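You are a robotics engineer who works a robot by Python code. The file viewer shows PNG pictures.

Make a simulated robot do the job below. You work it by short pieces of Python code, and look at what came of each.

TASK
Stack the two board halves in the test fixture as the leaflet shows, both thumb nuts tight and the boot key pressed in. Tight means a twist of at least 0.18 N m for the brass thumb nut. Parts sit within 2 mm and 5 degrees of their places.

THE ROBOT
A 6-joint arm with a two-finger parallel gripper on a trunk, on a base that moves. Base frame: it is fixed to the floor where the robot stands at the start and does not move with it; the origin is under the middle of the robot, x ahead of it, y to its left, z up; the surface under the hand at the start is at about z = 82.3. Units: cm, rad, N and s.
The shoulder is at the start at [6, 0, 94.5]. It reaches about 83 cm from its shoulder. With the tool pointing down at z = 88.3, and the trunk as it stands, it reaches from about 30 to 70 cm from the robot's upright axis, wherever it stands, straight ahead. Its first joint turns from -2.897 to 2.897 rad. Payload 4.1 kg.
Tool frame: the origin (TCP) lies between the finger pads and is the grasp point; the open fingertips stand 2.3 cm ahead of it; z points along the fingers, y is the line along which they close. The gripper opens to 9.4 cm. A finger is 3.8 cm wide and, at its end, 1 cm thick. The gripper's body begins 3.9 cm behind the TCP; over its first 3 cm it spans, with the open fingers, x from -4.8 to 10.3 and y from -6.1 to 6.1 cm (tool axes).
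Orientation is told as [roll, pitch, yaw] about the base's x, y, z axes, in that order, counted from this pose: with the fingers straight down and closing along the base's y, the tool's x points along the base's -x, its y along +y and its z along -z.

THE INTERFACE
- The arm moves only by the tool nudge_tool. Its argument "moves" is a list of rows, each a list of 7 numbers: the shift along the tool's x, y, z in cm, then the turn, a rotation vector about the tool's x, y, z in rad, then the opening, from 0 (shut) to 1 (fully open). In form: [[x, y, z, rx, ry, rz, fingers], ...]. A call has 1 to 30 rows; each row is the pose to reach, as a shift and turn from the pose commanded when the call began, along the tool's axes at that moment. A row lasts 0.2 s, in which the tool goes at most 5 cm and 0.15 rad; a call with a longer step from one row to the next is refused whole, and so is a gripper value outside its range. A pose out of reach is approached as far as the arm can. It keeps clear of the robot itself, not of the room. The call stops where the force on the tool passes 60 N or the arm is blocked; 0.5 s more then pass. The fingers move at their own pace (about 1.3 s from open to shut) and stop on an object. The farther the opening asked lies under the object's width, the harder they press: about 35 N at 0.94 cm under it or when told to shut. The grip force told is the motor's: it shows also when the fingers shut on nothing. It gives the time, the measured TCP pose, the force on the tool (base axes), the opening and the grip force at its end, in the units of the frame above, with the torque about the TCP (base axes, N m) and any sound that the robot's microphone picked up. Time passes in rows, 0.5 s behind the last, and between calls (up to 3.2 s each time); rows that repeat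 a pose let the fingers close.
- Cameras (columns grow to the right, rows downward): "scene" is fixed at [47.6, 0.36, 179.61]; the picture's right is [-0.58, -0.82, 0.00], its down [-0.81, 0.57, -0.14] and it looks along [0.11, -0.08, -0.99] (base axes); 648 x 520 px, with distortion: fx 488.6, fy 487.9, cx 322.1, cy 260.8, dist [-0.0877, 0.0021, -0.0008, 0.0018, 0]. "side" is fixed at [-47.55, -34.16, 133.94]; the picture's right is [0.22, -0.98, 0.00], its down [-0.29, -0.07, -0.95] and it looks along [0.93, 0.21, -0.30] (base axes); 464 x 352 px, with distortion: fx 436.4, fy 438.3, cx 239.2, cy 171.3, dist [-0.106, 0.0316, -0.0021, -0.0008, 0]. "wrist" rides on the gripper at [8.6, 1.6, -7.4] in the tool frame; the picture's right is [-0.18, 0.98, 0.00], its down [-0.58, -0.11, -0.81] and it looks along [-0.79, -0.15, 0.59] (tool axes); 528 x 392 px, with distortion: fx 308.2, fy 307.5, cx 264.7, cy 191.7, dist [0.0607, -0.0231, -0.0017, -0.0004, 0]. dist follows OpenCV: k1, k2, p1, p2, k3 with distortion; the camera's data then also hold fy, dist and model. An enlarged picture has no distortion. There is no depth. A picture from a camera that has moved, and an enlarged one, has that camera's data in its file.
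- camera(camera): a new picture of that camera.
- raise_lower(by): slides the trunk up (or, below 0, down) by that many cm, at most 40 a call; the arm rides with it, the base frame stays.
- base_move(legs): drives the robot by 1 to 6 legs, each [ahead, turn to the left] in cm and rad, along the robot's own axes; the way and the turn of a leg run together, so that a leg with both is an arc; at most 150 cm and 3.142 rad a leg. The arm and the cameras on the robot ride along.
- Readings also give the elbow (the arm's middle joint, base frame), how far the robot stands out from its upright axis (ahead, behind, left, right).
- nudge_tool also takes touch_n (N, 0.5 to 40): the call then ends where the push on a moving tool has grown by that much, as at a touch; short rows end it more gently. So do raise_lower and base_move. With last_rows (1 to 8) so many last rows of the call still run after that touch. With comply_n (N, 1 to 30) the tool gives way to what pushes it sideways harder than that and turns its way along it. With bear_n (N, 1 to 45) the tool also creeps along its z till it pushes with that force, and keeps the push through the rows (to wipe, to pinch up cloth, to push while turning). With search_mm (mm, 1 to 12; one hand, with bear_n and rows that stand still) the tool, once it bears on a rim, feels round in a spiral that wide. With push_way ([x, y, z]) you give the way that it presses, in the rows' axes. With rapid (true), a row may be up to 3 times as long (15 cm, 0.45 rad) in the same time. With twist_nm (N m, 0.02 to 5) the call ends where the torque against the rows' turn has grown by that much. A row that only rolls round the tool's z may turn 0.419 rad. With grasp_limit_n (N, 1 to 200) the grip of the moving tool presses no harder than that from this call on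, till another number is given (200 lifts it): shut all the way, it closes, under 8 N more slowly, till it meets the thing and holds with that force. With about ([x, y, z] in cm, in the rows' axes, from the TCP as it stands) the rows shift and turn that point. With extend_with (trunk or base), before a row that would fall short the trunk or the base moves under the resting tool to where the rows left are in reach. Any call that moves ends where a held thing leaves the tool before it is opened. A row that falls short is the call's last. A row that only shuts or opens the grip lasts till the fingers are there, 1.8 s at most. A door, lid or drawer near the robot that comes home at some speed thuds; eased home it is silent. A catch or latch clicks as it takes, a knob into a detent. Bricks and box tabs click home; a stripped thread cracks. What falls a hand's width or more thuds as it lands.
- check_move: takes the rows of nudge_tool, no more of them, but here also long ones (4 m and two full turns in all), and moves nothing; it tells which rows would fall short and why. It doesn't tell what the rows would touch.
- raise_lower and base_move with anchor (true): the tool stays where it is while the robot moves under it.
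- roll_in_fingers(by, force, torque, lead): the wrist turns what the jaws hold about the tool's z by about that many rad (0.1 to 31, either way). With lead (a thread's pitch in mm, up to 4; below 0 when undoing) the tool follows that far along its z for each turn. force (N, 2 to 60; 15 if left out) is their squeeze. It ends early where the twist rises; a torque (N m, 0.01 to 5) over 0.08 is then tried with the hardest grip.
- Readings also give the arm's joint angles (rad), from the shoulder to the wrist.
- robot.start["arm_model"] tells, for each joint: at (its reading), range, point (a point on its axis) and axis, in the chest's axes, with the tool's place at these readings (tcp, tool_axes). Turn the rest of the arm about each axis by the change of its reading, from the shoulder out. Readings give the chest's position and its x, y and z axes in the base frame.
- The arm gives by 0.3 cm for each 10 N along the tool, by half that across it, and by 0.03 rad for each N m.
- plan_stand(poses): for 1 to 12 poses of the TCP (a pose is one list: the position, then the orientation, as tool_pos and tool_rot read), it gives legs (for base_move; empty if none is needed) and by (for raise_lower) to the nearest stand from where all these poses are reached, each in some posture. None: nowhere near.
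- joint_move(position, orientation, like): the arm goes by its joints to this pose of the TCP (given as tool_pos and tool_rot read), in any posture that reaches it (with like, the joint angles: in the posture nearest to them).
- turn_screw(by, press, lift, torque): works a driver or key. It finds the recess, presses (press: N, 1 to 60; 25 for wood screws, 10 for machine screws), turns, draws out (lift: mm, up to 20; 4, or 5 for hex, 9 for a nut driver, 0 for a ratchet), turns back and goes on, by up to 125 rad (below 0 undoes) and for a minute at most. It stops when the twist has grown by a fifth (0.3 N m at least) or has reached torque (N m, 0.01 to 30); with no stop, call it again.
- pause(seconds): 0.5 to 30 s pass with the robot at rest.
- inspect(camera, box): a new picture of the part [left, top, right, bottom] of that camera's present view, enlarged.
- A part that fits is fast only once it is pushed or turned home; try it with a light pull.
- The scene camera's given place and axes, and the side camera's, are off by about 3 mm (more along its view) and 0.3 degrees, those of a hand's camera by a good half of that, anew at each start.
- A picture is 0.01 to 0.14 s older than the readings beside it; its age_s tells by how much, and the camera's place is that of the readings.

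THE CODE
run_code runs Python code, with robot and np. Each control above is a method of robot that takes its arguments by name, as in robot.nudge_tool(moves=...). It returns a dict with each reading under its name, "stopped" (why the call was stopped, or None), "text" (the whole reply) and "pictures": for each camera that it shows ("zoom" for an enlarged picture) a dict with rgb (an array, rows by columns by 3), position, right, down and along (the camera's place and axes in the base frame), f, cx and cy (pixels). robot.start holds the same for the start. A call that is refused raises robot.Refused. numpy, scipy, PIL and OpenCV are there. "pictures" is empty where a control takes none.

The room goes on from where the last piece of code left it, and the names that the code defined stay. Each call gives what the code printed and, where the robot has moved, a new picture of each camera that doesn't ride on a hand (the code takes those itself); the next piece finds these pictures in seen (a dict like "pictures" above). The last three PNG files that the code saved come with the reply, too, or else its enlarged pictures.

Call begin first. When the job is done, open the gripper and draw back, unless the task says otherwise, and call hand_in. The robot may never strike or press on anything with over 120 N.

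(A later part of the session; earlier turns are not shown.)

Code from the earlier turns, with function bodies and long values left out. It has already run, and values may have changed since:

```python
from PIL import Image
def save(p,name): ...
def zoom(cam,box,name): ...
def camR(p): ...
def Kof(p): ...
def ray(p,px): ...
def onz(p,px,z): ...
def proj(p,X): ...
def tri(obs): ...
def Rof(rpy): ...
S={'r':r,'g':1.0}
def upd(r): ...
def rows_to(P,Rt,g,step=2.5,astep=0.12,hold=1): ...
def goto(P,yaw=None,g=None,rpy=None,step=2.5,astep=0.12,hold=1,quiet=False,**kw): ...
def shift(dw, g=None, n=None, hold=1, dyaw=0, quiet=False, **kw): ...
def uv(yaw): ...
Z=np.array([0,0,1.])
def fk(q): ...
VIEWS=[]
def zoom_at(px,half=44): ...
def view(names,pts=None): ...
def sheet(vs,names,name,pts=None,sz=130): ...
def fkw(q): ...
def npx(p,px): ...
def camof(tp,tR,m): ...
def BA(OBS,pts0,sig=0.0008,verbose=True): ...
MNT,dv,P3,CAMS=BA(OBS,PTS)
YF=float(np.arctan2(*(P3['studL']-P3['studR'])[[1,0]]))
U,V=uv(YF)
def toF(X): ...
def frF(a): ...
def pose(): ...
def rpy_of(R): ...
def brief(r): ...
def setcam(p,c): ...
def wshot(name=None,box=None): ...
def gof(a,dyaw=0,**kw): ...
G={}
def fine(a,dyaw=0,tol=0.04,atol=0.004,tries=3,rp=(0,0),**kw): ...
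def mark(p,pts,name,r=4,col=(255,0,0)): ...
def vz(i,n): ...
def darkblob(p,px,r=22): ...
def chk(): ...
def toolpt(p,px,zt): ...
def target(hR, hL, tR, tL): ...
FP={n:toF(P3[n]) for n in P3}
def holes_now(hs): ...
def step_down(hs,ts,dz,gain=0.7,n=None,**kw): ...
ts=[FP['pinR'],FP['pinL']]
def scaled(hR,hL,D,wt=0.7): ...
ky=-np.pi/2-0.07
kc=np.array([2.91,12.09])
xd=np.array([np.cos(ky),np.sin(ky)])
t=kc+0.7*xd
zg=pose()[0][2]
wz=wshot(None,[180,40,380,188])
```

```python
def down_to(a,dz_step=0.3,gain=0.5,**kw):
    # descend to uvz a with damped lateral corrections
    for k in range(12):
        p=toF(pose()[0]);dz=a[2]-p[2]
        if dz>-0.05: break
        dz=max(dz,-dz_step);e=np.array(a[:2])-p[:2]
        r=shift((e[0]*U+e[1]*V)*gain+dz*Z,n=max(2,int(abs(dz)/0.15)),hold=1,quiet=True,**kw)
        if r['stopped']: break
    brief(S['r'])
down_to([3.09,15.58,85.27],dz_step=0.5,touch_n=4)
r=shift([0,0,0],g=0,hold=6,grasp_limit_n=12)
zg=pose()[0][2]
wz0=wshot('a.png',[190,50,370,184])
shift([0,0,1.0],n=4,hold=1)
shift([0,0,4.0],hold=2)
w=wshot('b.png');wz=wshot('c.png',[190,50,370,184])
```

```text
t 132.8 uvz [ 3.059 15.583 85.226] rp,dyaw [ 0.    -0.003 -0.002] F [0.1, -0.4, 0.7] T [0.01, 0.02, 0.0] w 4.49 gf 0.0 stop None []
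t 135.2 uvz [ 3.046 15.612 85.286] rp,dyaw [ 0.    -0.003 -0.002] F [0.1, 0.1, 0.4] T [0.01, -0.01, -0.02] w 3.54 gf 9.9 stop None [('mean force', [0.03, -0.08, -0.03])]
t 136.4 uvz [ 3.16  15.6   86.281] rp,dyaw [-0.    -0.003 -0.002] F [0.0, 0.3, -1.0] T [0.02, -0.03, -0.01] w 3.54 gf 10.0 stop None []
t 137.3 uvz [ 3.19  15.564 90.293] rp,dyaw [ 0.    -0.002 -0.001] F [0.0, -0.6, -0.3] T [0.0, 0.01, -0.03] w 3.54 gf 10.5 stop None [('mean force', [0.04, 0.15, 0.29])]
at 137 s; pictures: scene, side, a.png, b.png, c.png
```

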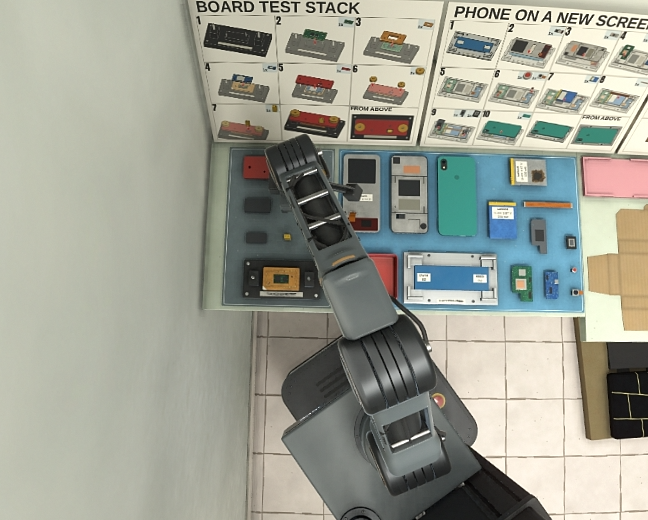

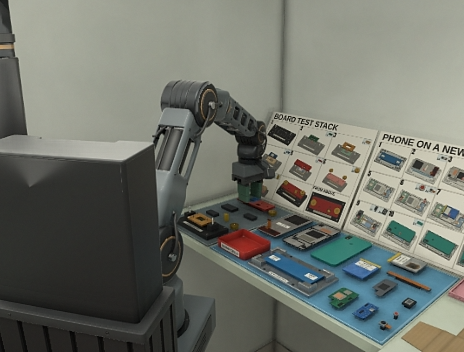

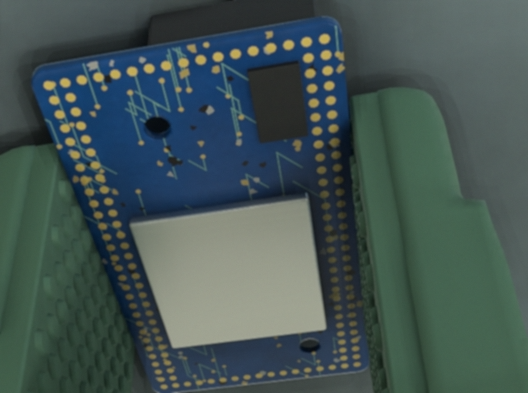

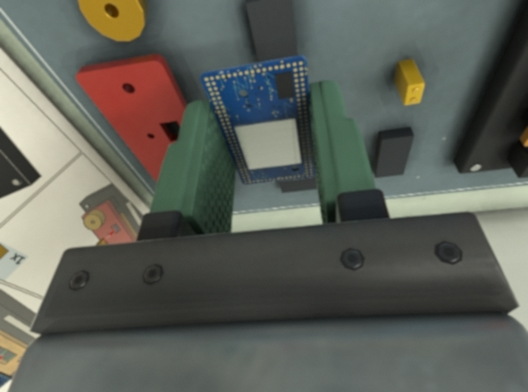

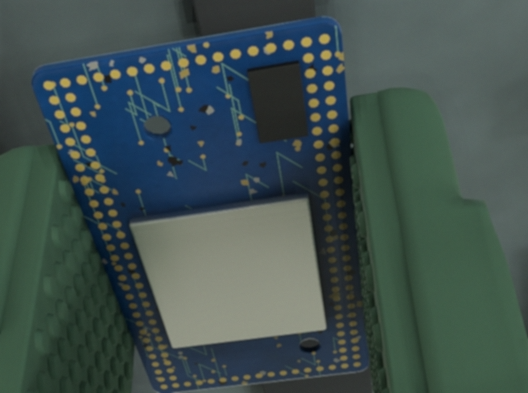

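```python
zt=85.26-83.32
hR=toolpt(wz,(158.5,127.5),zt);hL=toolpt(wz,(310,346),zt);print(hR,hL,np.linalg.norm(hR-hL))
hR,hL=scaled(hR,hL,4.631);print(hR,hL)
sock=[toolpt(wz,px,hR[2]-0.08) for px in [(248,71),(300,63),(307,136),(259,142)]];print(np.array(sock))
tg,th=target(hR,hL,FP['pinR'],FP['pinL']);print(tg,th)
M=np.array([[np.cos(th),-np.sin(th)],[np.sin(th),np.cos(th)]])
SOCK=[tg+M@np.array([s[0],-s[1]]) for s in sock];print('socket',np.array(SOCK),np.mean(SOCK,0))
gof([tg[0],tg[1],91.0],dyaw=th,hold=1)
hs=[hR+[0,0,0.2],hL+[0,0,0.2]]
for dz in (-1.0,-0.6,-0.5,-0.4,-0.3): step_down(hs,ts,dz,gain=0.5)
print(holes_now(hs));brief(S['r'])
w=wshot();mark(w,[P3[n] for n in P3],'a.png')
```

```text
[ 2.146 -0.477  1.94 ] [-2.281  0.912  1.94 ] 4.639870535189611
[ 2.155 -0.474  1.927] [-2.266  0.913  1.927]
[[2.766 0.73  1.847]
 [2.758 1.326 1.847]
 [1.759 1.297 1.847]
 [1.779 0.708 1.847]]
[-0.023  0.012] 0.004554116382992135
socket [[ 2.747 -0.706]
 [ 2.741 -1.302]
 [ 1.742 -1.277]
 [ 1.76  -0.688]] [ 2.247 -0.993]
t 139.1 uvz [-0.096 -0.085 90.971] rp,dyaw [-0.004 -0.     0.007] F [0.3, -0.1, -0.4] T [-0.01, 0.04, -0.03] w 3.54 gf 10.1 stop None []
z 89.95 err [array([-0.055,  0.062]), array([-0.055,  0.052])] F [0.5, -0.2, -1.0] None
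z 89.415 err [array([-0.04 ,  0.106]), array([-0.038,  0.091])] F [-0.9, 0.4, 0.8] None
z 88.816 err [array([ 0.009, -0.021]), array([ 0.01 , -0.032])] F [-0.4, 0.1, -0.1] None
z 88.466 err [array([-0.032,  0.032]), array([-0.032,  0.022])] F [0.3, 1.5, -0.9] None
z 88.182 err [array([ 0.044, -0.003]), array([ 0.046, -0.018])] F [0.2, -0.1, 0.8] None
[array([ 2.173,  0.493, 86.051]), array([-2.238, -0.928, 86.057])]
t 144.4 uvz [ 0.026 -0.004 88.182] rp,dyaw [-0.003 -0.002  0.008] F [0.2, -0.1, 0.8] T [0.01, -0.01, 0.01] w 3.54 gf 11.0 stop None []
at 144 s; pictures: scene, side, a.png
```

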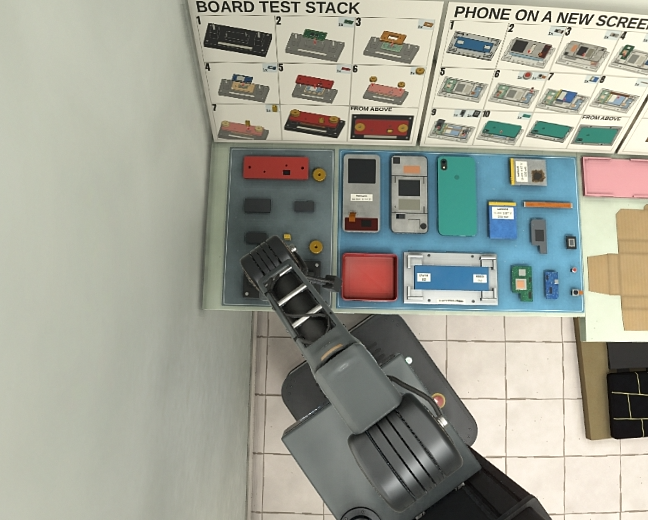

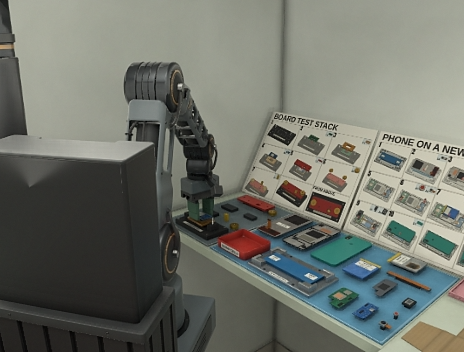

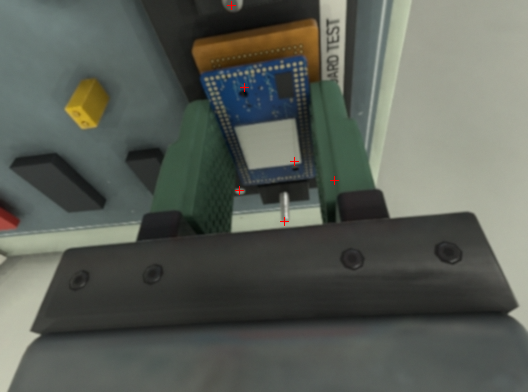

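```python
for k in range(3):
    r=step_down(hs,ts,-0.2,gain=0.2,n=4,touch_n=3)
    if r['stopped']: break
print(holes_now(hs))
wz=wshot('a.png',[190,50,370,184])
```

```text
z 87.956 err [array([-0.015,  0.009]), array([-0.014, -0.001])] F [0.2, -0.3, 0.0] None
z 87.758 err [array([0.017, 0.032]), array([0.019, 0.017])] F [-0.4, -0.4, 0.7] None
z 87.495 err [array([ 0.049, -0.01 ]), array([ 0.051, -0.025])] F [0.3, -0.3, -0.9] None
[array([ 2.178,  0.486, 85.365]), array([-2.232, -0.935, 85.369])]
at 148 s; pictures: scene, side, a.png
```

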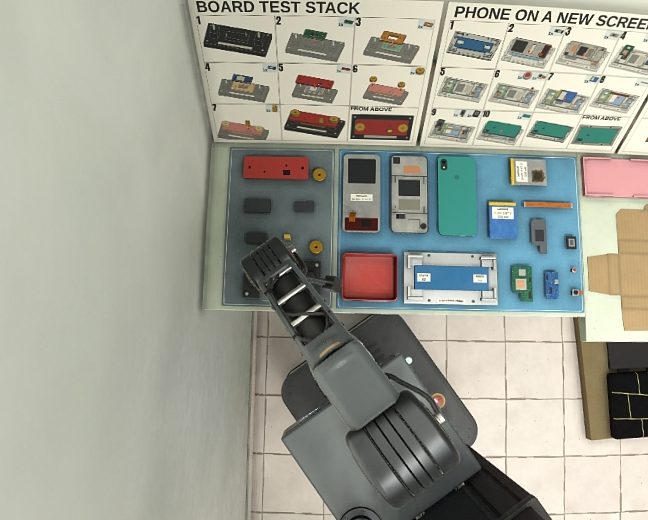

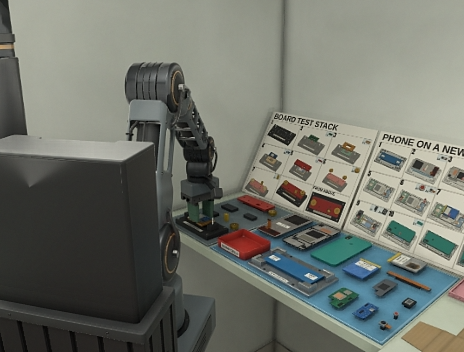

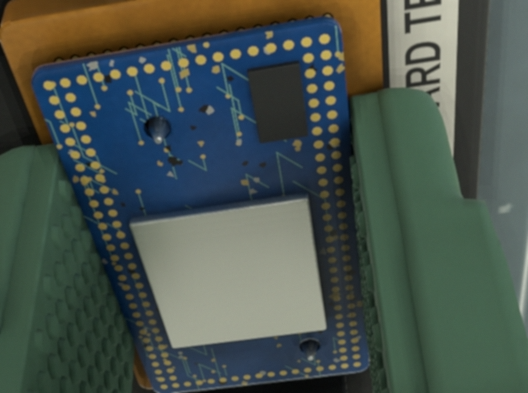

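```python
r=shift([0,0,-0.07],n=3,hold=1,touch_n=2.5)
shift([0,0,0],g=0.46,hold=4)
wz=wshot('a.png',[190,50,370,184])
shift([0,0,3.6],hold=1)
gof([3.5,0,91],g=1,hold=3,grasp_limit_n=200)
w=wshot();c=proj(w,frF([0,0,85.3]))
s1=wshot('b.png',[c[0]-75,c[1]-56,c[0]+75,c[1]+56])
gof([0,-3,91],dyaw=-np.pi/2,hold=2)
w=wshot();c=proj(w,frF([0,0,85.3]))
s2=wshot('c.png',[c[0]-90,c[1]-67,c[0]+90,c[1]+67])
```

```text
t 149.0 uvz [ 0.03  -0.01  87.495] rp,dyaw [-0.002 -0.002  0.008] F [-0.5, 0.7, 0.3] T [0.03, -0.03, -0.04] w 3.54 gf 10.2 stop None []
t 150.6 uvz [ 0.034 -0.015 87.457] rp,dyaw [-0.001 -0.001  0.006] F [-0.8, -0.1, -0.4] T [0.0, 0.02, -0.02] w 4.35 gf 0.1 stop None [('mean force', [0.3, 0.07, 0.09])]
t 151.4 uvz [ 0.015 -0.052 91.084] rp,dyaw [-0.003 -0.002  0.007] F [-0.3, 0.4, 0.9] T [0.0, 0.01, 0.02] w 4.35 gf 0.0 stop None []
t 152.5 uvz [ 3.499  0.045 90.92 ] rp,dyaw [-0.001  0.001 -0.   ] F [0.0, 0.1, -0.6] T [0.0, -0.01, -0.02] w 9.34 gf 0.0 stop None [('mean force', [-0.22, -0.19, 0.05])]
t 155.8 uvz [-0.08  -3.004 91.076] rp,dyaw [-0.003 -0.003 -1.572] F [-0.7, 0.4, 0.6] T [0.01, 0.0, 0.0] w 9.34 gf 0.0 stop None [('mean force', [-0.03, 0.45, 0.04])]
at 156 s; pictures: scene, side, a.png, b.png, c.png
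```

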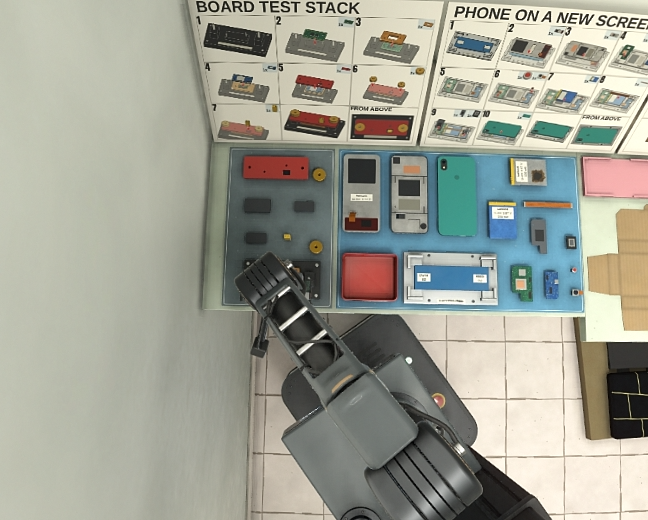

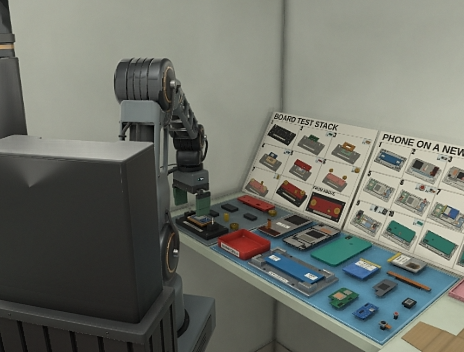

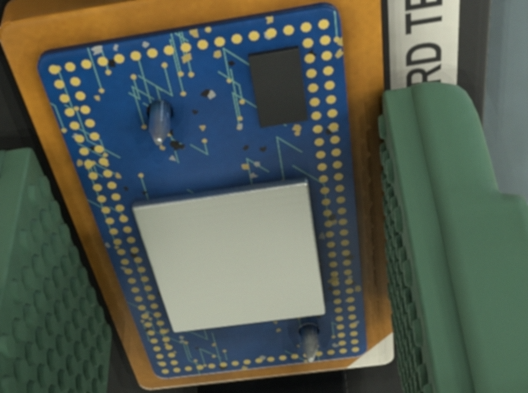

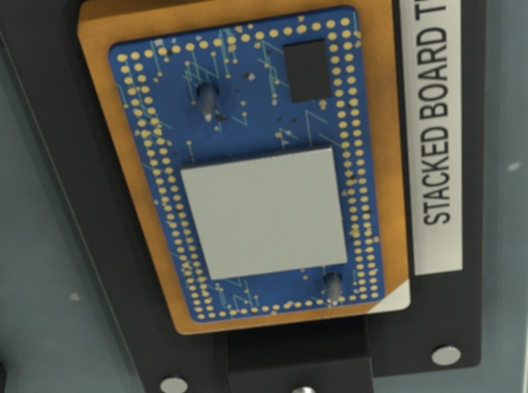

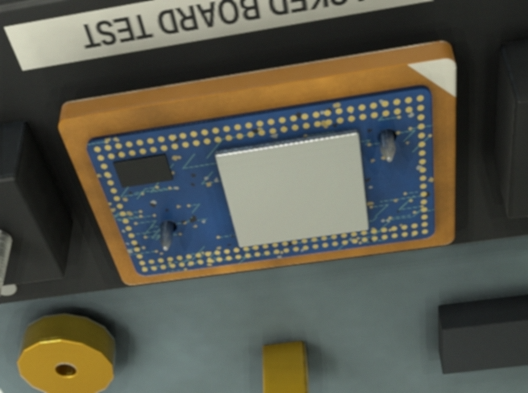

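```python
for n,a,b in [('SBR',(283,46),(120,186)),('SFR',(325,40),(114,162)),('SFL',(331,97),(168,155)),('SBL',(292,102),(173,180)),
  ('HBR',(181,169),(238,247)),('HFR',(332,149),(216,154)),('HFL',(347,263),(358,131)),('HBL',(211,279),(368,231)),('pR',(208,119),(165,248)),('pL',(334,303),(388,159)),('wh1',(368,313),(408,65)),('wh2',(408,281),(456,96))]:
    X,e=tri([(s1,a),(s2,b)]);G[n]=toF(X);print(n,G[n],e)
print(np.mean([G[n] for n in('SBR','SFR','SFL','SBL')],0))
gof([-1.9,18.5,91.5],dyaw=-np.pi/2,hold=2)
w=wshot();c=proj(w,frF([-1.9,22.9,83.7]));print(c)
r1=wshot('a.png',[c[0]-140,c[1]-104,c[0]+140,c[1]+104])
gof([3,22.3,91.5],dyaw=0,hold=2)
w=wshot();c=proj(w,frF([-1.0,22.9,83.7]));print(c)
r2=wshot('b.png',[c[0]-125,c[1]-100,c[0]+125,c[1]+86])
```

```text
SBR [ 2.711 -0.676 85.189] [array([ 0.1, -0.1]), array([0.1, 0.1])]
SFR [ 2.669 -1.26  85.169] [array([-0.8,  1. ]), array([-0.7, -0.7])]
SFL [ 1.647 -1.239 85.163] [array([-1.1,  1.4]), array([-0.9, -1.1])]
SBL [ 1.689 -0.66  85.191] [array([-0.8,  1.1]), array([-0.7, -0.8])]
HBR [ 0.784  1.228 85.281] [array([-0.5,  0.7]), array([-0.4, -0.6])]
HFR [ 0.747 -1.167 85.267] [array([-0.5,  0.6]), array([-0.4, -0.5])]
HFL [-1.853 -1.184 85.264] [array([ 0.2, -0.3]), array([0.2, 0.3])]
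HBL [-1.843  1.249 85.281] [array([-0.8,  1.2]), array([-0.7, -1.1])]
pR [ 2.101  0.525 85.778] [array([ 0.2, -0.3]), array([0.1, 0.2])]
pL [-2.316 -0.876 85.75 ] [array([-0. ,  0.1]), array([-0. , -0.1])]
wh1 [-3.01  -1.758 85.068] [array([ 15.4, -19.2]), array([14. , 22.2])]
wh2 [-3.309 -1.94  85.041] [array([-13.9,  21.1]), array([-16.6, -21.5])]
[ 2.179 -0.959 85.178]
t 158.1 uvz [-1.743 18.562 91.374] rp,dyaw [-0.001  0.006 -1.572] F [0.3, -0.8, -0.6] T [0.0, 0.0, 0.04] w 9.34 gf 0.0 stop None [('mean force', [0.08, -0.87, 0.46])]
[282.079 122.684]
t 161.4 uvz [ 2.933 22.238 91.552] rp,dyaw [-0.001 -0.001  0.002] F [0.7, -0.3, 0.2] T [0.03, -0.01, -0.01] w 9.34 gf 0.0 stop None [('mean force', [0.3, 0.02, -0.27])]
[267.965 116.842]
at 161 s; pictures: scene, side, a.png, b.png
```

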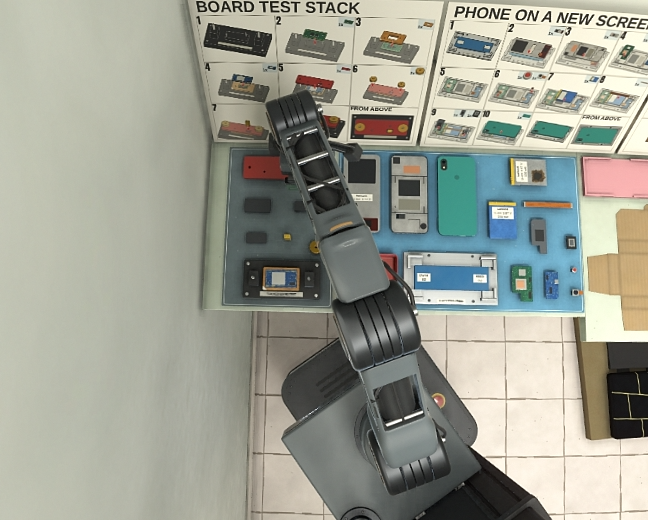

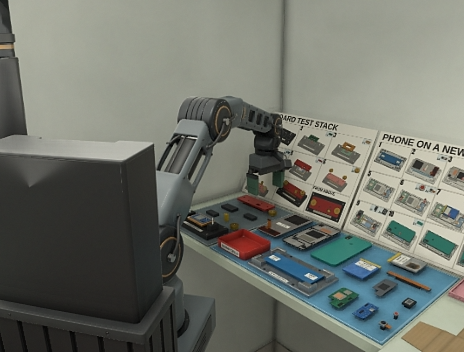

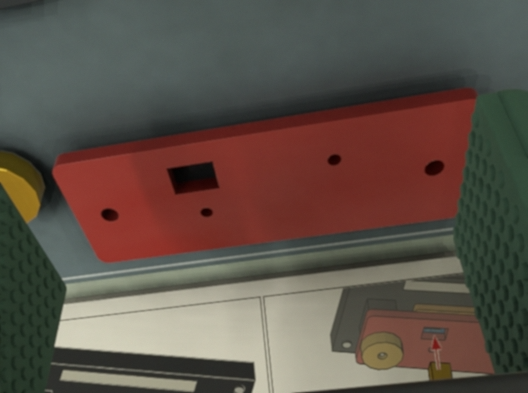

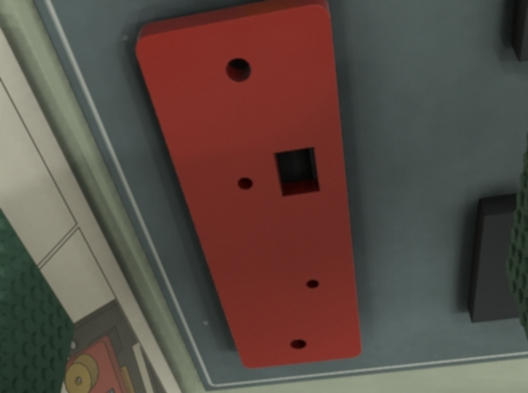

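```python
for n,a,b in [('rsR',(109.5,214.5),(238.5,70)),('rsL',(434,167.5),(298,344)),('rpR',(206.5,212),(245,183.5)),('rpL',(334.5,160),(312.5,283.5)),
  ('rwFR',(167,170),(315,147)),('rwFL',(213,162),(320,191)),('rwBL',(219,188),(283,196)),('rwBR',(176,194),(275,153)),('rBR',(102,263),(135,42)),('rFR',(52,167),(331,10))]:
    X,e=tri([(r1,a),(r2,b)]);G[n]=toF(X);print(n,G[n],e)
d=G['rsR']-G['rsL'];print((G['rsR']+G['rsL'])/2,np.linalg.norm(d),np.arctan2(d[1],d[0]))
print(toF(onz(r2,(243,368),83.75)),toF(onz(r2,(361,356),83.75)))
rc=(G['rsR']+G['rsL'])/2;ry=np.arctan2(d[1],d[0])
print(robot.check_move(moves=rows_to(frF([rc[0],rc[1],85.3]),Rof([0,0,YF+ry]),0.57))['text'])
```

```text
rsR [ 3.445 22.765 83.763] [array([0.8, 0.8]), array([ 1. , -1.3])]
rsL [-7.354 22.79  83.752] [array([0.9, 1.4]), array([ 0.8, -1.2])]
rpR [ 0.14  23.276 83.761] [array([0.8, 1. ]), array([ 0.9, -1.3])]
rpL [-4.261 21.891 83.756] [array([0.6, 0.8]), array([ 0.5, -0.8])]
rwFR [ 0.982 21.218 83.827] [array([0.1, 0.1]), array([ 0.1, -0.1])]
rwFL [-0.512 21.236 83.781] [array([0.4, 0.5]), array([ 0.4, -0.5])]
rwBL [-0.489 22.297 83.779] [array([0.5, 0.7]), array([ 0.6, -0.8])]
rwBR [ 0.966 22.291 83.765] [array([0.5, 0.6]), array([ 0.6, -0.7])]
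rBR [ 4.563 24.997 83.798] [array([0.6, 0.6]), array([ 0.7, -1.1])]
rFR [ 4.483 20.438 83.864] [array([0.7, 0.6]), array([ 0.9, -1. ])]
[-1.954 22.777 83.758] 10.799537826899835 -0.0022827350647905667
[-8.534 25.152 83.75 ] [-8.587 20.562 83.75 ]
every row is in reach
at 161 s; pictures: scene, side
```

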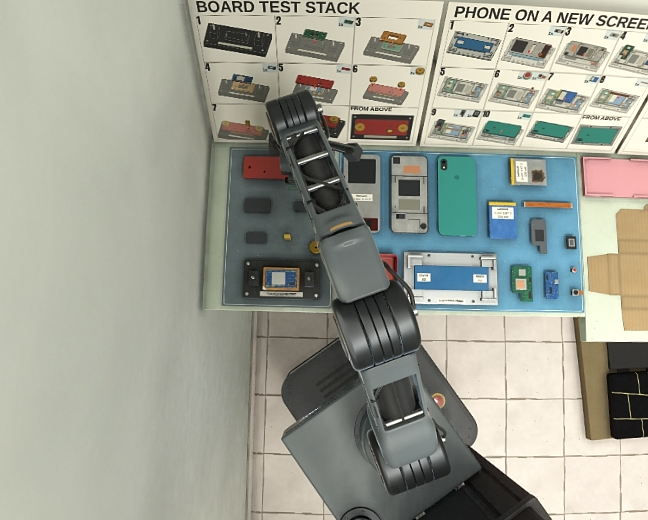

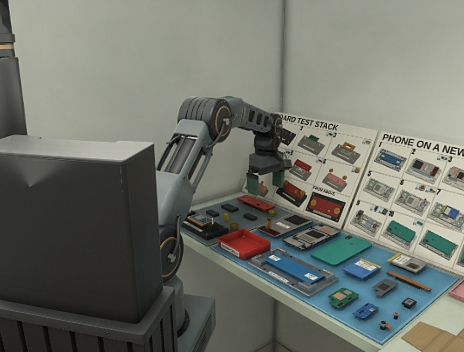

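```python
gof([rc[0]+0.6,rc[1],89],dyaw=ry,g=0.6,hold=2)
gof([rc[0]+0.6,rc[1],86.8],dyaw=ry,hold=1,step=0.6,touch_n=5)
w=wshot();mark(w,[frF(G[n]) for n in G if n[0]=='r'],'a.png',r=2)
down_to([rc[0]+0.6,rc[1],85.35],dz_step=0.5,touch_n=4)
r=shift([0,0,0],g=0,hold=6,grasp_limit_n=18)
zg=pose()[0][2]
shift([0,0,1.0],n=4,hold=1)
shift(Z*4.5-V*1.0,hold=2)
w=wshot('b.png');wz=wshot('c.png',[130,0,430,222])
```

```text
t 162.5 uvz [-1.367 22.824 89.042] rp,dyaw [-0.002  0.001  0.002] F [0.7, 0.5, 0.3] T [0.03, -0.02, -0.02] w 5.68 gf 0.0 stop None [('mean force', [0.46, 0.4, -0.08])]
t 163.9 uvz [-1.341 22.688 86.795] rp,dyaw [-0.001 -0.001 -0.007] F [-0.5, 0.9, -0.1] T [-0.02, 0.0, 0.01] w 5.68 gf 0.1 stop None []
t 166.7 uvz [-1.4   22.815 85.329] rp,dyaw [ 0.     0.    -0.007] F [0.4, 0.1, 0.2] T [0.0, -0.01, -0.02] w 5.68 gf 0.1 stop None []
t 169.1 uvz [-1.423 22.865 85.394] rp,dyaw [-0.001 -0.001 -0.007] F [-1.0, 1.5, 0.2] T [0.05, -0.02, 0.01] w 4.57 gf 17.1 stop None [('mean force', [-0.02, 0.13, 0.2])]
t 170.3 uvz [-1.419 22.858 86.36 ] rp,dyaw [-0.001 -0.001 -0.007] F [0.0, -0.2, -1.1] T [-0.02, 0.01, 0.0] w 4.57 gf 17.4 stop None []
t 171.3 uvz [-1.27  21.856 90.819] rp,dyaw [-0.001 -0.    -0.007] F [0.3, -0.2, -0.8] T [0.03, 0.03, 0.02] w 4.57 gf 17.1 stop None [('mean force', [-0.07, -0.08, -0.5])]
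at 171 s; pictures: scene, side, a.png, b.png, c.png
```

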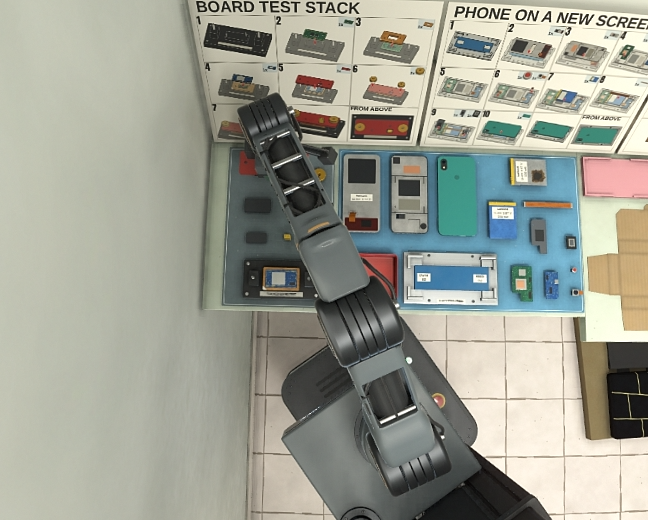

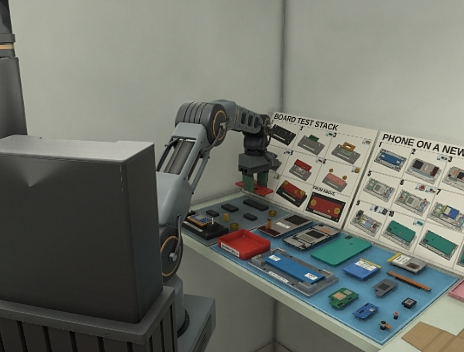

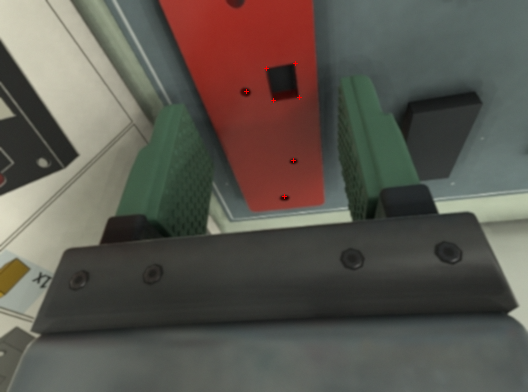

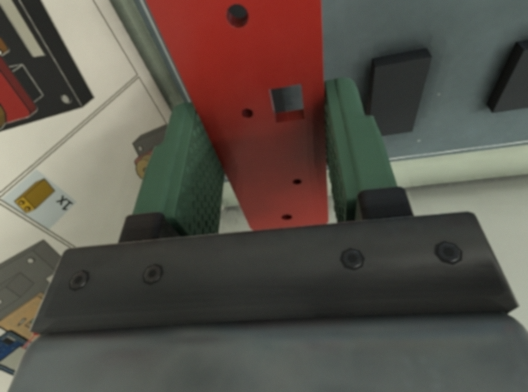

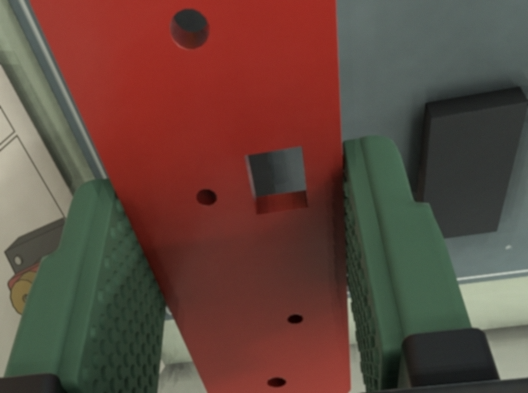

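```python
zt=85.36-83.75
H=[toolpt(wz,px,zt) for px in [(190,28.5),(276.5,382),(206.5,197),(295,319)]];print(np.array(H),np.linalg.norm(H[0]-H[1]),np.linalg.norm(H[2]-H[3]))
hR,hL=scaled(H[0],H[1],10.83,wt=0.6);print(hR,hL)
ts=[FP['studR'],FP['studL']]
tg,th=target(hR,hL,*ts);print(tg,th,target(H[2],H[3],FP['pinR'],FP['pinL']))
gof([-1,12,92],dyaw=th,hold=0)
gof([tg[0],tg[1],92.0],dyaw=th,hold=1)
hs=[hR+[0,0,0.6],hL+[0,0,0.6]]
for dz in (-0.8,-0.6,-0.5,-0.35): step_down(hs,ts,dz,gain=0.5)
print(holes_now(hs));brief(S['r'])
w=wshot();mark(w,[P3[n] for n in P3],'a.png')
zoom('side',[170,180,248,240],'b.png')
```

```text
[[ 4.867  0.029  1.61 ]
 [-5.951  0.011  1.61 ]
 [ 1.559 -0.481  1.61 ]
 [-2.861  0.907  1.61 ]] 10.817310375302391 4.632559728733469
[4.864 0.028 1.616] [-5.961  0.009  1.616]
[0.549 0.02 ] 0.0017100091448671096 (array([0.573, 0.009]), np.float64(0.0043743793116801655))
t 172.6 uvz [-1.104 12.099 92.007] rp,dyaw [0.004 0.    0.001] F [1.4, 0.3, -1.3] T [-0.01, 0.01, 0.02] w 4.57 gf 17.0 stop None []
t 173.9 uvz [ 0.462 -0.142 92.007] rp,dyaw [-0.001 -0.001  0.001] F [0.5, 0.0, -0.1] T [-0.01, -0.02, -0.01] w 4.57 gf 17.3 stop None []
z 91.288 err [array([-0.061, -0.084]), array([-0.041, -0.084])] F [0.1, -0.1, -1.2] None
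z 90.728 err [array([-0.047,  0.02 ]), array([-0.026,  0.02 ])] F [-0.5, 0.0, -1.1] None
z 90.097 err [array([0.053, 0.013]), array([0.073, 0.013])] F [0.1, -0.1, -0.5] None
z 89.735 err [array([ 0.028, -0.078]), array([ 0.048, -0.078])] F [-0.1, -0.4, -0.5] None
[array([ 5.45 , -0.078, 87.519]), array([-5.375, -0.078, 87.517])]
t 178.2 uvz [ 0.586 -0.058 89.735] rp,dyaw [0.    0.    0.002] F [-0.1, -0.4, -0.5] T [0.04, 0.01, 0.03] w 4.57 gf 17.7 stop None []
at 178 s; pictures: scene, side, a.png, b.png
```

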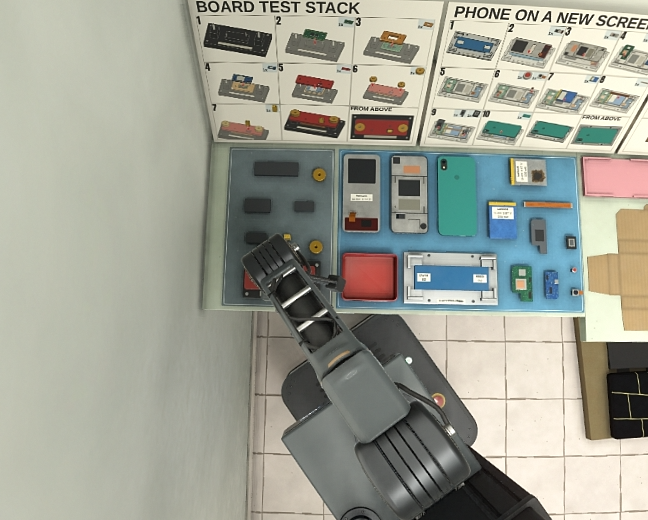

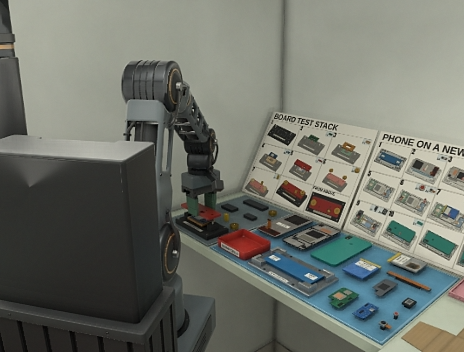

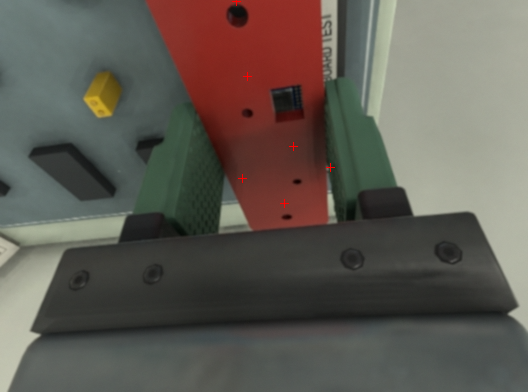

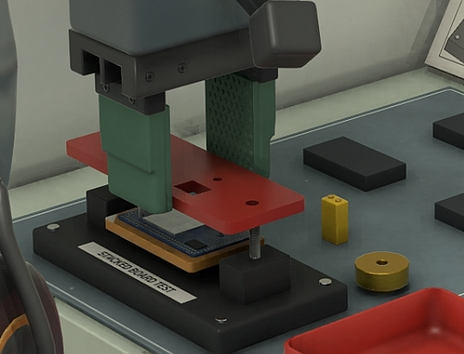

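```python
r=step_down(hs,ts,-0.2,gain=0.5,n=3,touch_n=3)
for k in range(4):
    r=step_down(hs,ts,-0.25,gain=0.3,n=4,touch_n=4)
    if r['stopped']: break
print(holes_now(hs))
wz=wshot('a.png',[130,0,430,222])
```

```text
z 89.68 err [array([0.019, 0.057]), array([0.04 , 0.057])] F [-0.1, 0.0, -1.2] None
z 89.369 err [array([0.029, 0.035]), array([0.05 , 0.056])] F [0.0, -0.7, -0.6] None
z 89.141 err [array([-0.034,  0.004]), array([-0.014,  0.004])] F [-0.4, -0.7, -1.6] None
z 88.848 err [array([0.104, 0.002]), array([0.125, 0.013])] F [-2.1, 0.7, -1.0] None
z 88.529 err [array([ 0.01 , -0.055]), array([ 0.031, -0.055])] F [0.1, -0.5, -1.4] None
[array([ 5.433, -0.055, 86.319]), array([-5.392, -0.055, 86.304])]
at 184 s; pictures: scene, side, a.png
```

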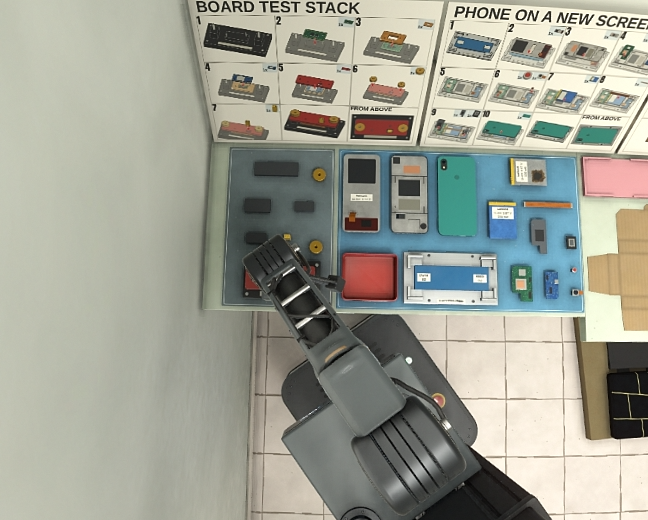

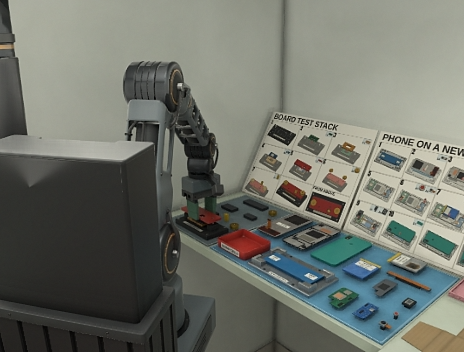

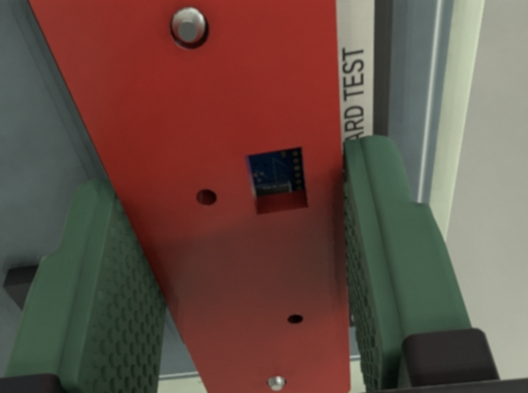

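```python
for k in range(6):
    r=step_down(hs,ts,-0.25,gain=0.3,n=4,touch_n=4)
    if r['stopped']: break
print(holes_now(hs))
wz=wshot('a.png',[130,0,430,222])
zoom('side',[170,190,248,250],'b.png')
```

```text
z 88.434 err [array([ 0.002, -0.044]), array([ 0.022, -0.043])] F [-0.5, -0.3, -1.7] None
z 88.125 err [array([-0.006, -0.033]), array([ 0.014, -0.033])] F [-0.7, 1.0, -0.6] None
z 87.881 err [array([0.049, 0.081]), array([0.069, 0.081])] F [0.7, -0.5, -1.2] None
z 87.61 err [array([-0.028, -0.005]), array([-0.007, -0.005])] F [0.4, 0.0, 2.5] None
t 190.4 uvz [ 0.532  0.014 87.61 ] rp,dyaw [-0.    -0.     0.002] F [0.0, 0.5, 0.9] T [-0.08, 0.04, -0.03] w 4.57 gf 16.9 stop stopped in row 4: the force on the tool changed by as much as was asked; the commanded pose now lies on the row's line, as far along as the tool got []
z 87.61 err [array([-0.028, -0.005]), array([-0.007, -0.005])] F [0.0, 0.5, 0.9] stopped in row 4: the force on the tool changed by as much as was asked; the commanded pose now lies on the row's line, as far along as the tool got
[array([ 5.395, -0.005, 85.392]), array([-5.43 , -0.005, 85.396])]
at 190 s; pictures: scene, side, a.png, b.png
```

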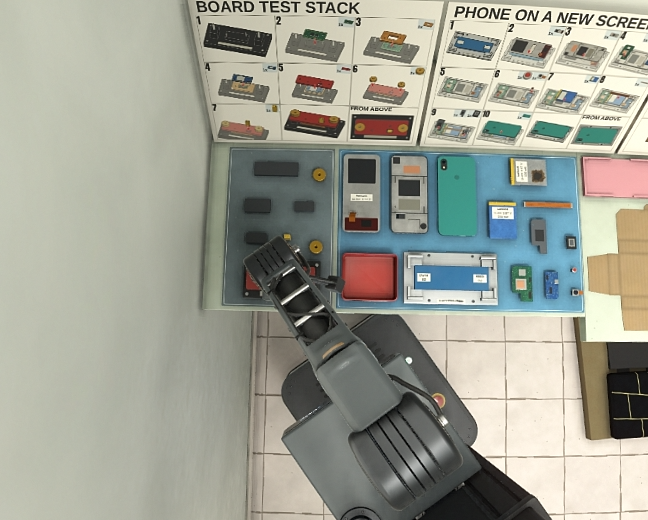

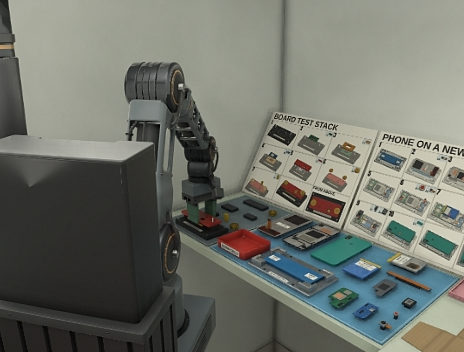

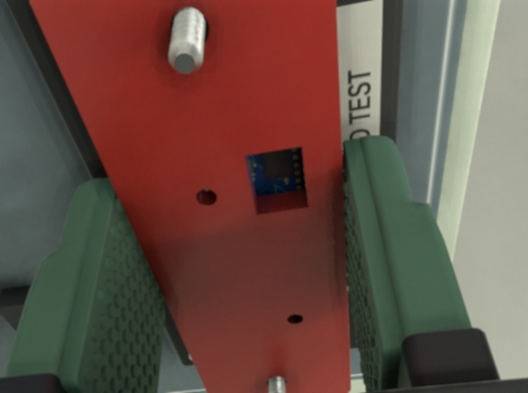

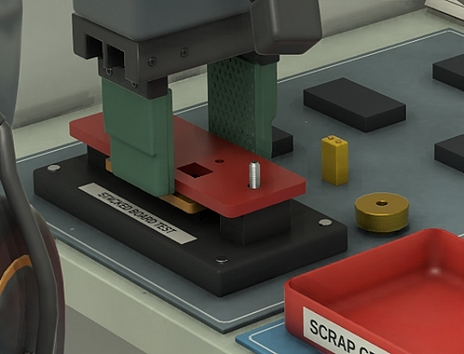

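```python
shift([0,0,0],g=0.6,hold=4)
shift([0,0,4],hold=1)
gof([9.5,6.7,91],g=0.6,hold=2)
w=wshot();c=proj(w,frF([6.6,6.7,83.2]));print(c)
n1=wshot('a.png',[c[0]-44,c[1]-33,c[0]+44,c[1]+33])
gof([6.6,3.7,91],dyaw=-np.pi/2,hold=2)
w=wshot();c=proj(w,frF([6.6,6.7,83.2]));print(c)
n2=wshot('b.png',[c[0]-44,c[1]-33,c[0]+44,c[1]+33])
Image.fromarray(np.hstack([VIEWS[i]['z']['studL']['rgb'] for i in (4,5)])).save('c.png')
for i in (4,5): print(np.linalg.norm(CAMS[i][0]-P3['studL']),(CAMS[i][1].T@(P3['studL']-CAMS[i][0])))
```

```text
t 191.7 uvz [ 0.48  -0.041 87.563] rp,dyaw [ 0.002  0.001 -0.   ] F [0.7, -0.1, 0.8] T [-0.01, -0.01, -0.02] w 5.66 gf 0.1 stop None [('mean force', [-0.13, 0.04, 0.49])]
t 192.5 uvz [ 0.498 -0.066 91.685] rp,dyaw [ 0.  0. -0.] F [0.8, -1.1, -0.4] T [0.0, 0.01, 0.01] w 5.66 gf 0.1 stop None []
t 194.0 uvz [ 9.452  6.799 90.967] rp,dyaw [ 0.001 -0.001  0.001] F [0.1, -0.4, -0.2] T [0.04, 0.0, -0.03] w 5.66 gf 0.0 stop None [('mean force', [-0.01, -0.59, -0.21])]
[277.117 101.71 ]
t 197.3 uvz [ 6.63   3.645 91.005] rp,dyaw [-0.002 -0.005 -1.566] F [0.0, 0.3, -1.1] T [0.01, 0.03, 0.0] w 5.66 gf 0.1 stop None [('mean force', [-0.25, -0.02, -0.39])]
[276.606 103.713]
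14.909842363060374 [ 3.32  -5.354 13.514]
14.751065285799639 [-0.112 -5.315 13.76 ]
at 197 s; pictures: scene, side, a.png, b.png, c.png
```

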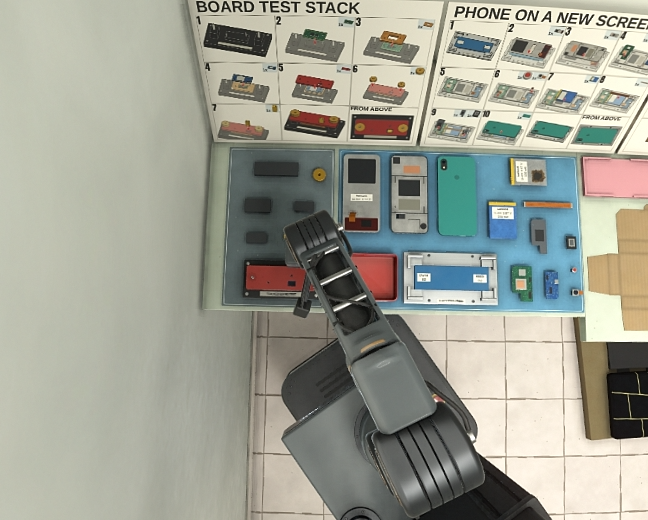

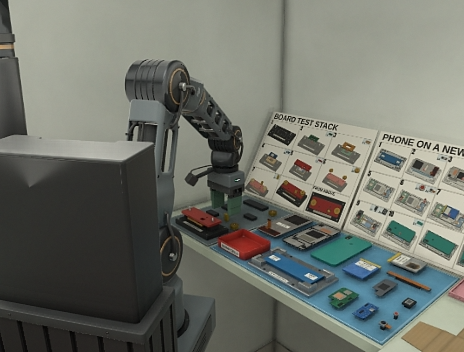

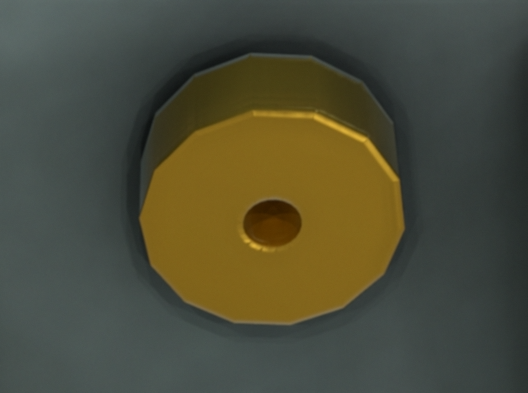

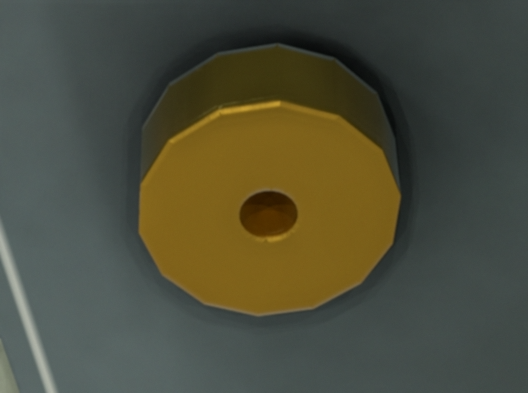

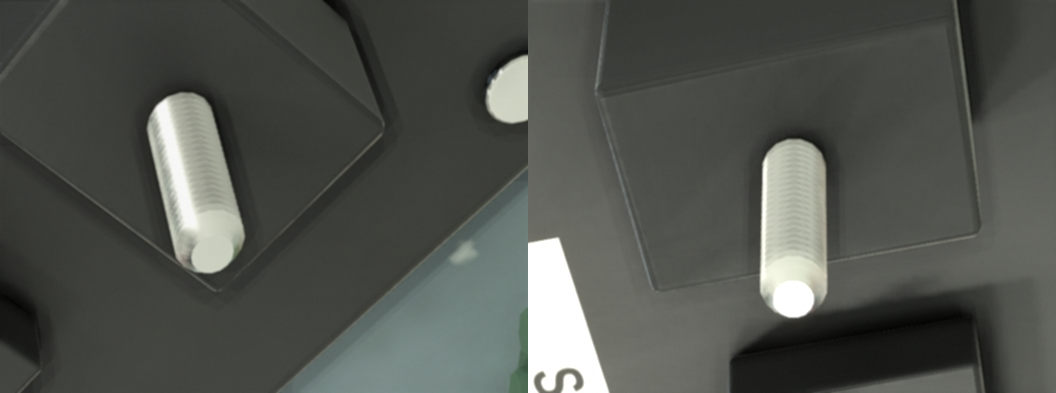

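```python
X,e=tri([(n1,(272.5,222.5)),(n2,(268.5,213.5))]);NC=toF(X);print(NC,e)
def flats(p,pxs,c):
    A=[];Rr=[]
    for px in pxs:
        q=toF(onz(p,px,c[2]))[:2]-c[:2];A.append(np.arctan2(q[1],q[0]));Rr.append(np.linalg.norm(q))
    ph=np.angle(np.mean(np.exp(14j*np.array(A))))/14
    print(np.round(np.degrees(A),1),np.round(Rr,2),'vertex phase',ph,abs(np.mean(np.exp(14j*np.array(A)))));return ph
flats(n1,[(250,112),(315,113),(368,139),(400,180),(405,227),(385,272),(345,306),(292,324),(235,322),(185,301),(150,263),(139,218),(155,170),(194,132)],NC)
ph=flats(n2,[(218,107),(281,102),(339,115),(382,150),(401,196),(394,243),(362,284),(315,308),(259,316),(204,303),(161,273),(139,230),(141,182),(170,137)],NC)
print(toF(onz(n1,(250,53),82.3)),toF(onz(n1,(250,112),NC[2])))
```

```text
[ 6.579  6.627 83.533] [array([ 0.7, -1.1]), array([0.8, 1. ])]
[   1.2  -26.2  -52.7  -78.5 -103.6 -129.1 -154.5  179.9  154.1  128.4  102.2   77.6   51.8   26.6] [1.27 1.28 1.28 1.3  1.3  1.31 1.32 1.33 1.33 1.33 1.32 1.32 1.3  1.29] vertex phase -0.003544877275505177 0.9848574569260348
[ -77.6 -103.4 -128.6 -154.5  179.6  154.1  127.7  102.8   76.7   50.1   23.9   -1.9  -27.5  -53.4] [1.34 1.29 1.31 1.3  1.3  1.31 1.31 1.3  1.31 1.3  1.31 1.31 1.32 1.33] vertex phase -0.014745866691233803 0.9849138972478959
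[ 7.648  6.663 82.3  ] [ 7.85   6.654 83.533]
at 197 s; pictures: none, as the robot has not moved
```

```python
ny=-np.pi/2+np.pi/14-0.01
gof([NC[0],NC[1],88],dyaw=ny,g=0.38,hold=3)
gof([NC[0],NC[1],86.5],dyaw=ny,hold=1,step=0.5)
n3=wshot('a.png',[215,55,325,137])
down_to([NC[0],NC[1],85.05],dz_step=0.5,touch_n=4)
n4=wshot('b.png',[210,90,330,179])
```

```text
t 198.6 uvz [ 6.549  6.736 87.969] rp,dyaw [ 0.003 -0.001 -1.358] F [-0.4, 0.3, -0.1] T [0.0, 0.01, -0.02] w 3.68 gf 0.1 stop None [('mean force', [0.4, 0.01, 0.0])]
t 199.9 uvz [ 6.55   6.543 86.47 ] rp,dyaw [ 0.002  0.003 -1.357] F [1.1, -0.7, -0.8] T [-0.01, -0.01, 0.0] w 3.58 gf 0.0 stop None []
t 203.9 uvz [ 6.58   6.674 85.019] rp,dyaw [ 0.002  0.002 -1.358] F [0.1, -0.3, -0.3] T [0.02, 0.03, 0.01] w 3.58 gf 0.1 stop None []
at 204 s; pictures: scene, side, a.png, b.png
```

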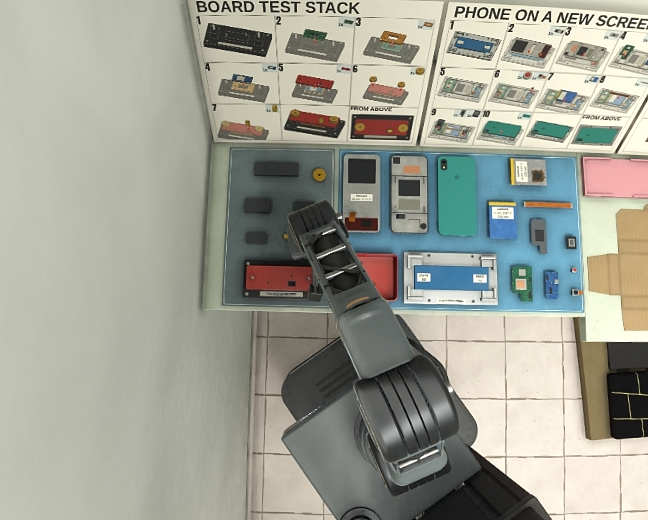

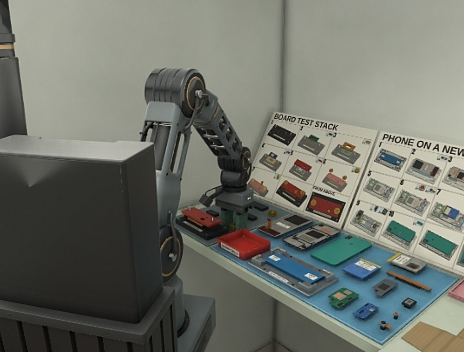

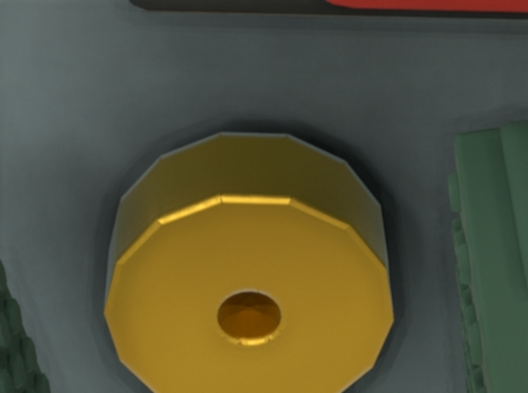

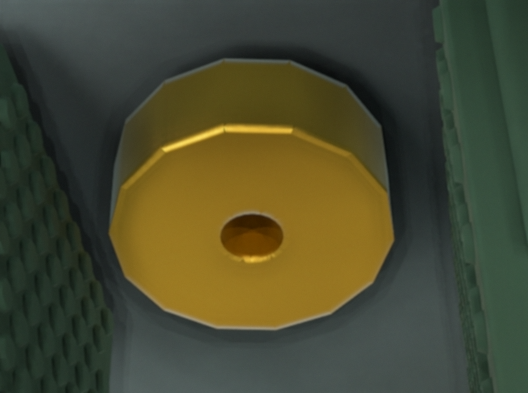

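```python
X,e=tri([(n1,(272.5,222.5)),(n2,(268.5,213.5)),(n3,(249,315.5)),(n4,(252,236))]);print(toF(X),e)
zt=pose()[0][2]-X[2]
vs=[(225,127),(292,129),(352,153),(388,192),(394,238),(376,280),(333,312),(276,328),(217,327),(163,307),(123,274),(110,231),(122,186),(163,151)]
for z in (zt-0.1,zt,zt+0.1):
    T=np.array([toolpt(n4,v,z) for v in vs]);c=T.mean(0);print(z,toolpt(n4,(252,236),z),c,np.linalg.norm(T-c,axis=1).mean(),np.degrees(np.angle(np.mean(np.exp(14j*np.arctan2((T-c)[:,1],(T-c)[:,0]))))/14))
```

```text
[ 6.582  6.628 83.547] [array([ 0.7, -0.5]), array([0.5, 2. ]), array([-1.3,  1.1]), array([ 1.3, -2.4])]
1.3722483464175297 [0.113 0.005 1.372] [0.121 0.01  1.372] 1.2874885770021556 -0.2961478540464883
1.4722483464175298 [ 0.015 -0.012  1.472] [ 0.023 -0.008  1.472] 1.3020547796619066 -0.2961478540464959
1.5722483464175299 [-0.083 -0.03   1.572] [-0.075 -0.025  1.572] 1.3166209823216584 -0.29614785404649707
at 204 s; pictures: none, as the robot has not moved
```

```python
r=shift([0,0,0],g=0,hold=6,grasp_limit_n=20)
zg=pose()[0][2]
n5=wshot('a.png',[210,90,330,179])
shift([0,0,1.0],n=4,hold=1)
shift([0,0,5.0],hold=1)
gof([5.42,0,91.8],dyaw=0,hold=2)
n6=wshot('b.png',[210,20,330,179])
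n7=wshot('c.png',[210,90,330,179])
```

```text
t 206.5 uvz [ 6.507  6.641 85.019] rp,dyaw [ 0.002  0.002 -1.357] F [0.1, 0.3, 0.2] T [-0.03, 0.02, 0.01] w 2.43 gf 20.1 stop None [('mean force', [-0.02, 0.1, 0.25])]
t 207.6 uvz [ 6.526  6.598 85.918] rp,dyaw [ 0.002  0.001 -1.357] F [0.3, -0.9, -0.2] T [-0.01, -0.02, 0.0] w 2.43 gf 19.9 stop None []
t 208.7 uvz [ 6.557  6.712 90.976] rp,dyaw [ 0.002  0.003 -1.359] F [0.1, 0.1, -0.9] T [-0.03, -0.01, -0.02] w 2.43 gf 20.1 stop None []
t 211.6 uvz [ 5.403 -0.152 91.779] rp,dyaw [ 0.002 -0.002  0.   ] F [-1.2, 0.0, -1.8] T [-0.01, -0.01, -0.02] w 2.43 gf 20.3 stop None [('mean force', [-0.09, 0.36, -0.21])]
at 212 s; pictures: scene, side, a.png, b.png, c.png
```

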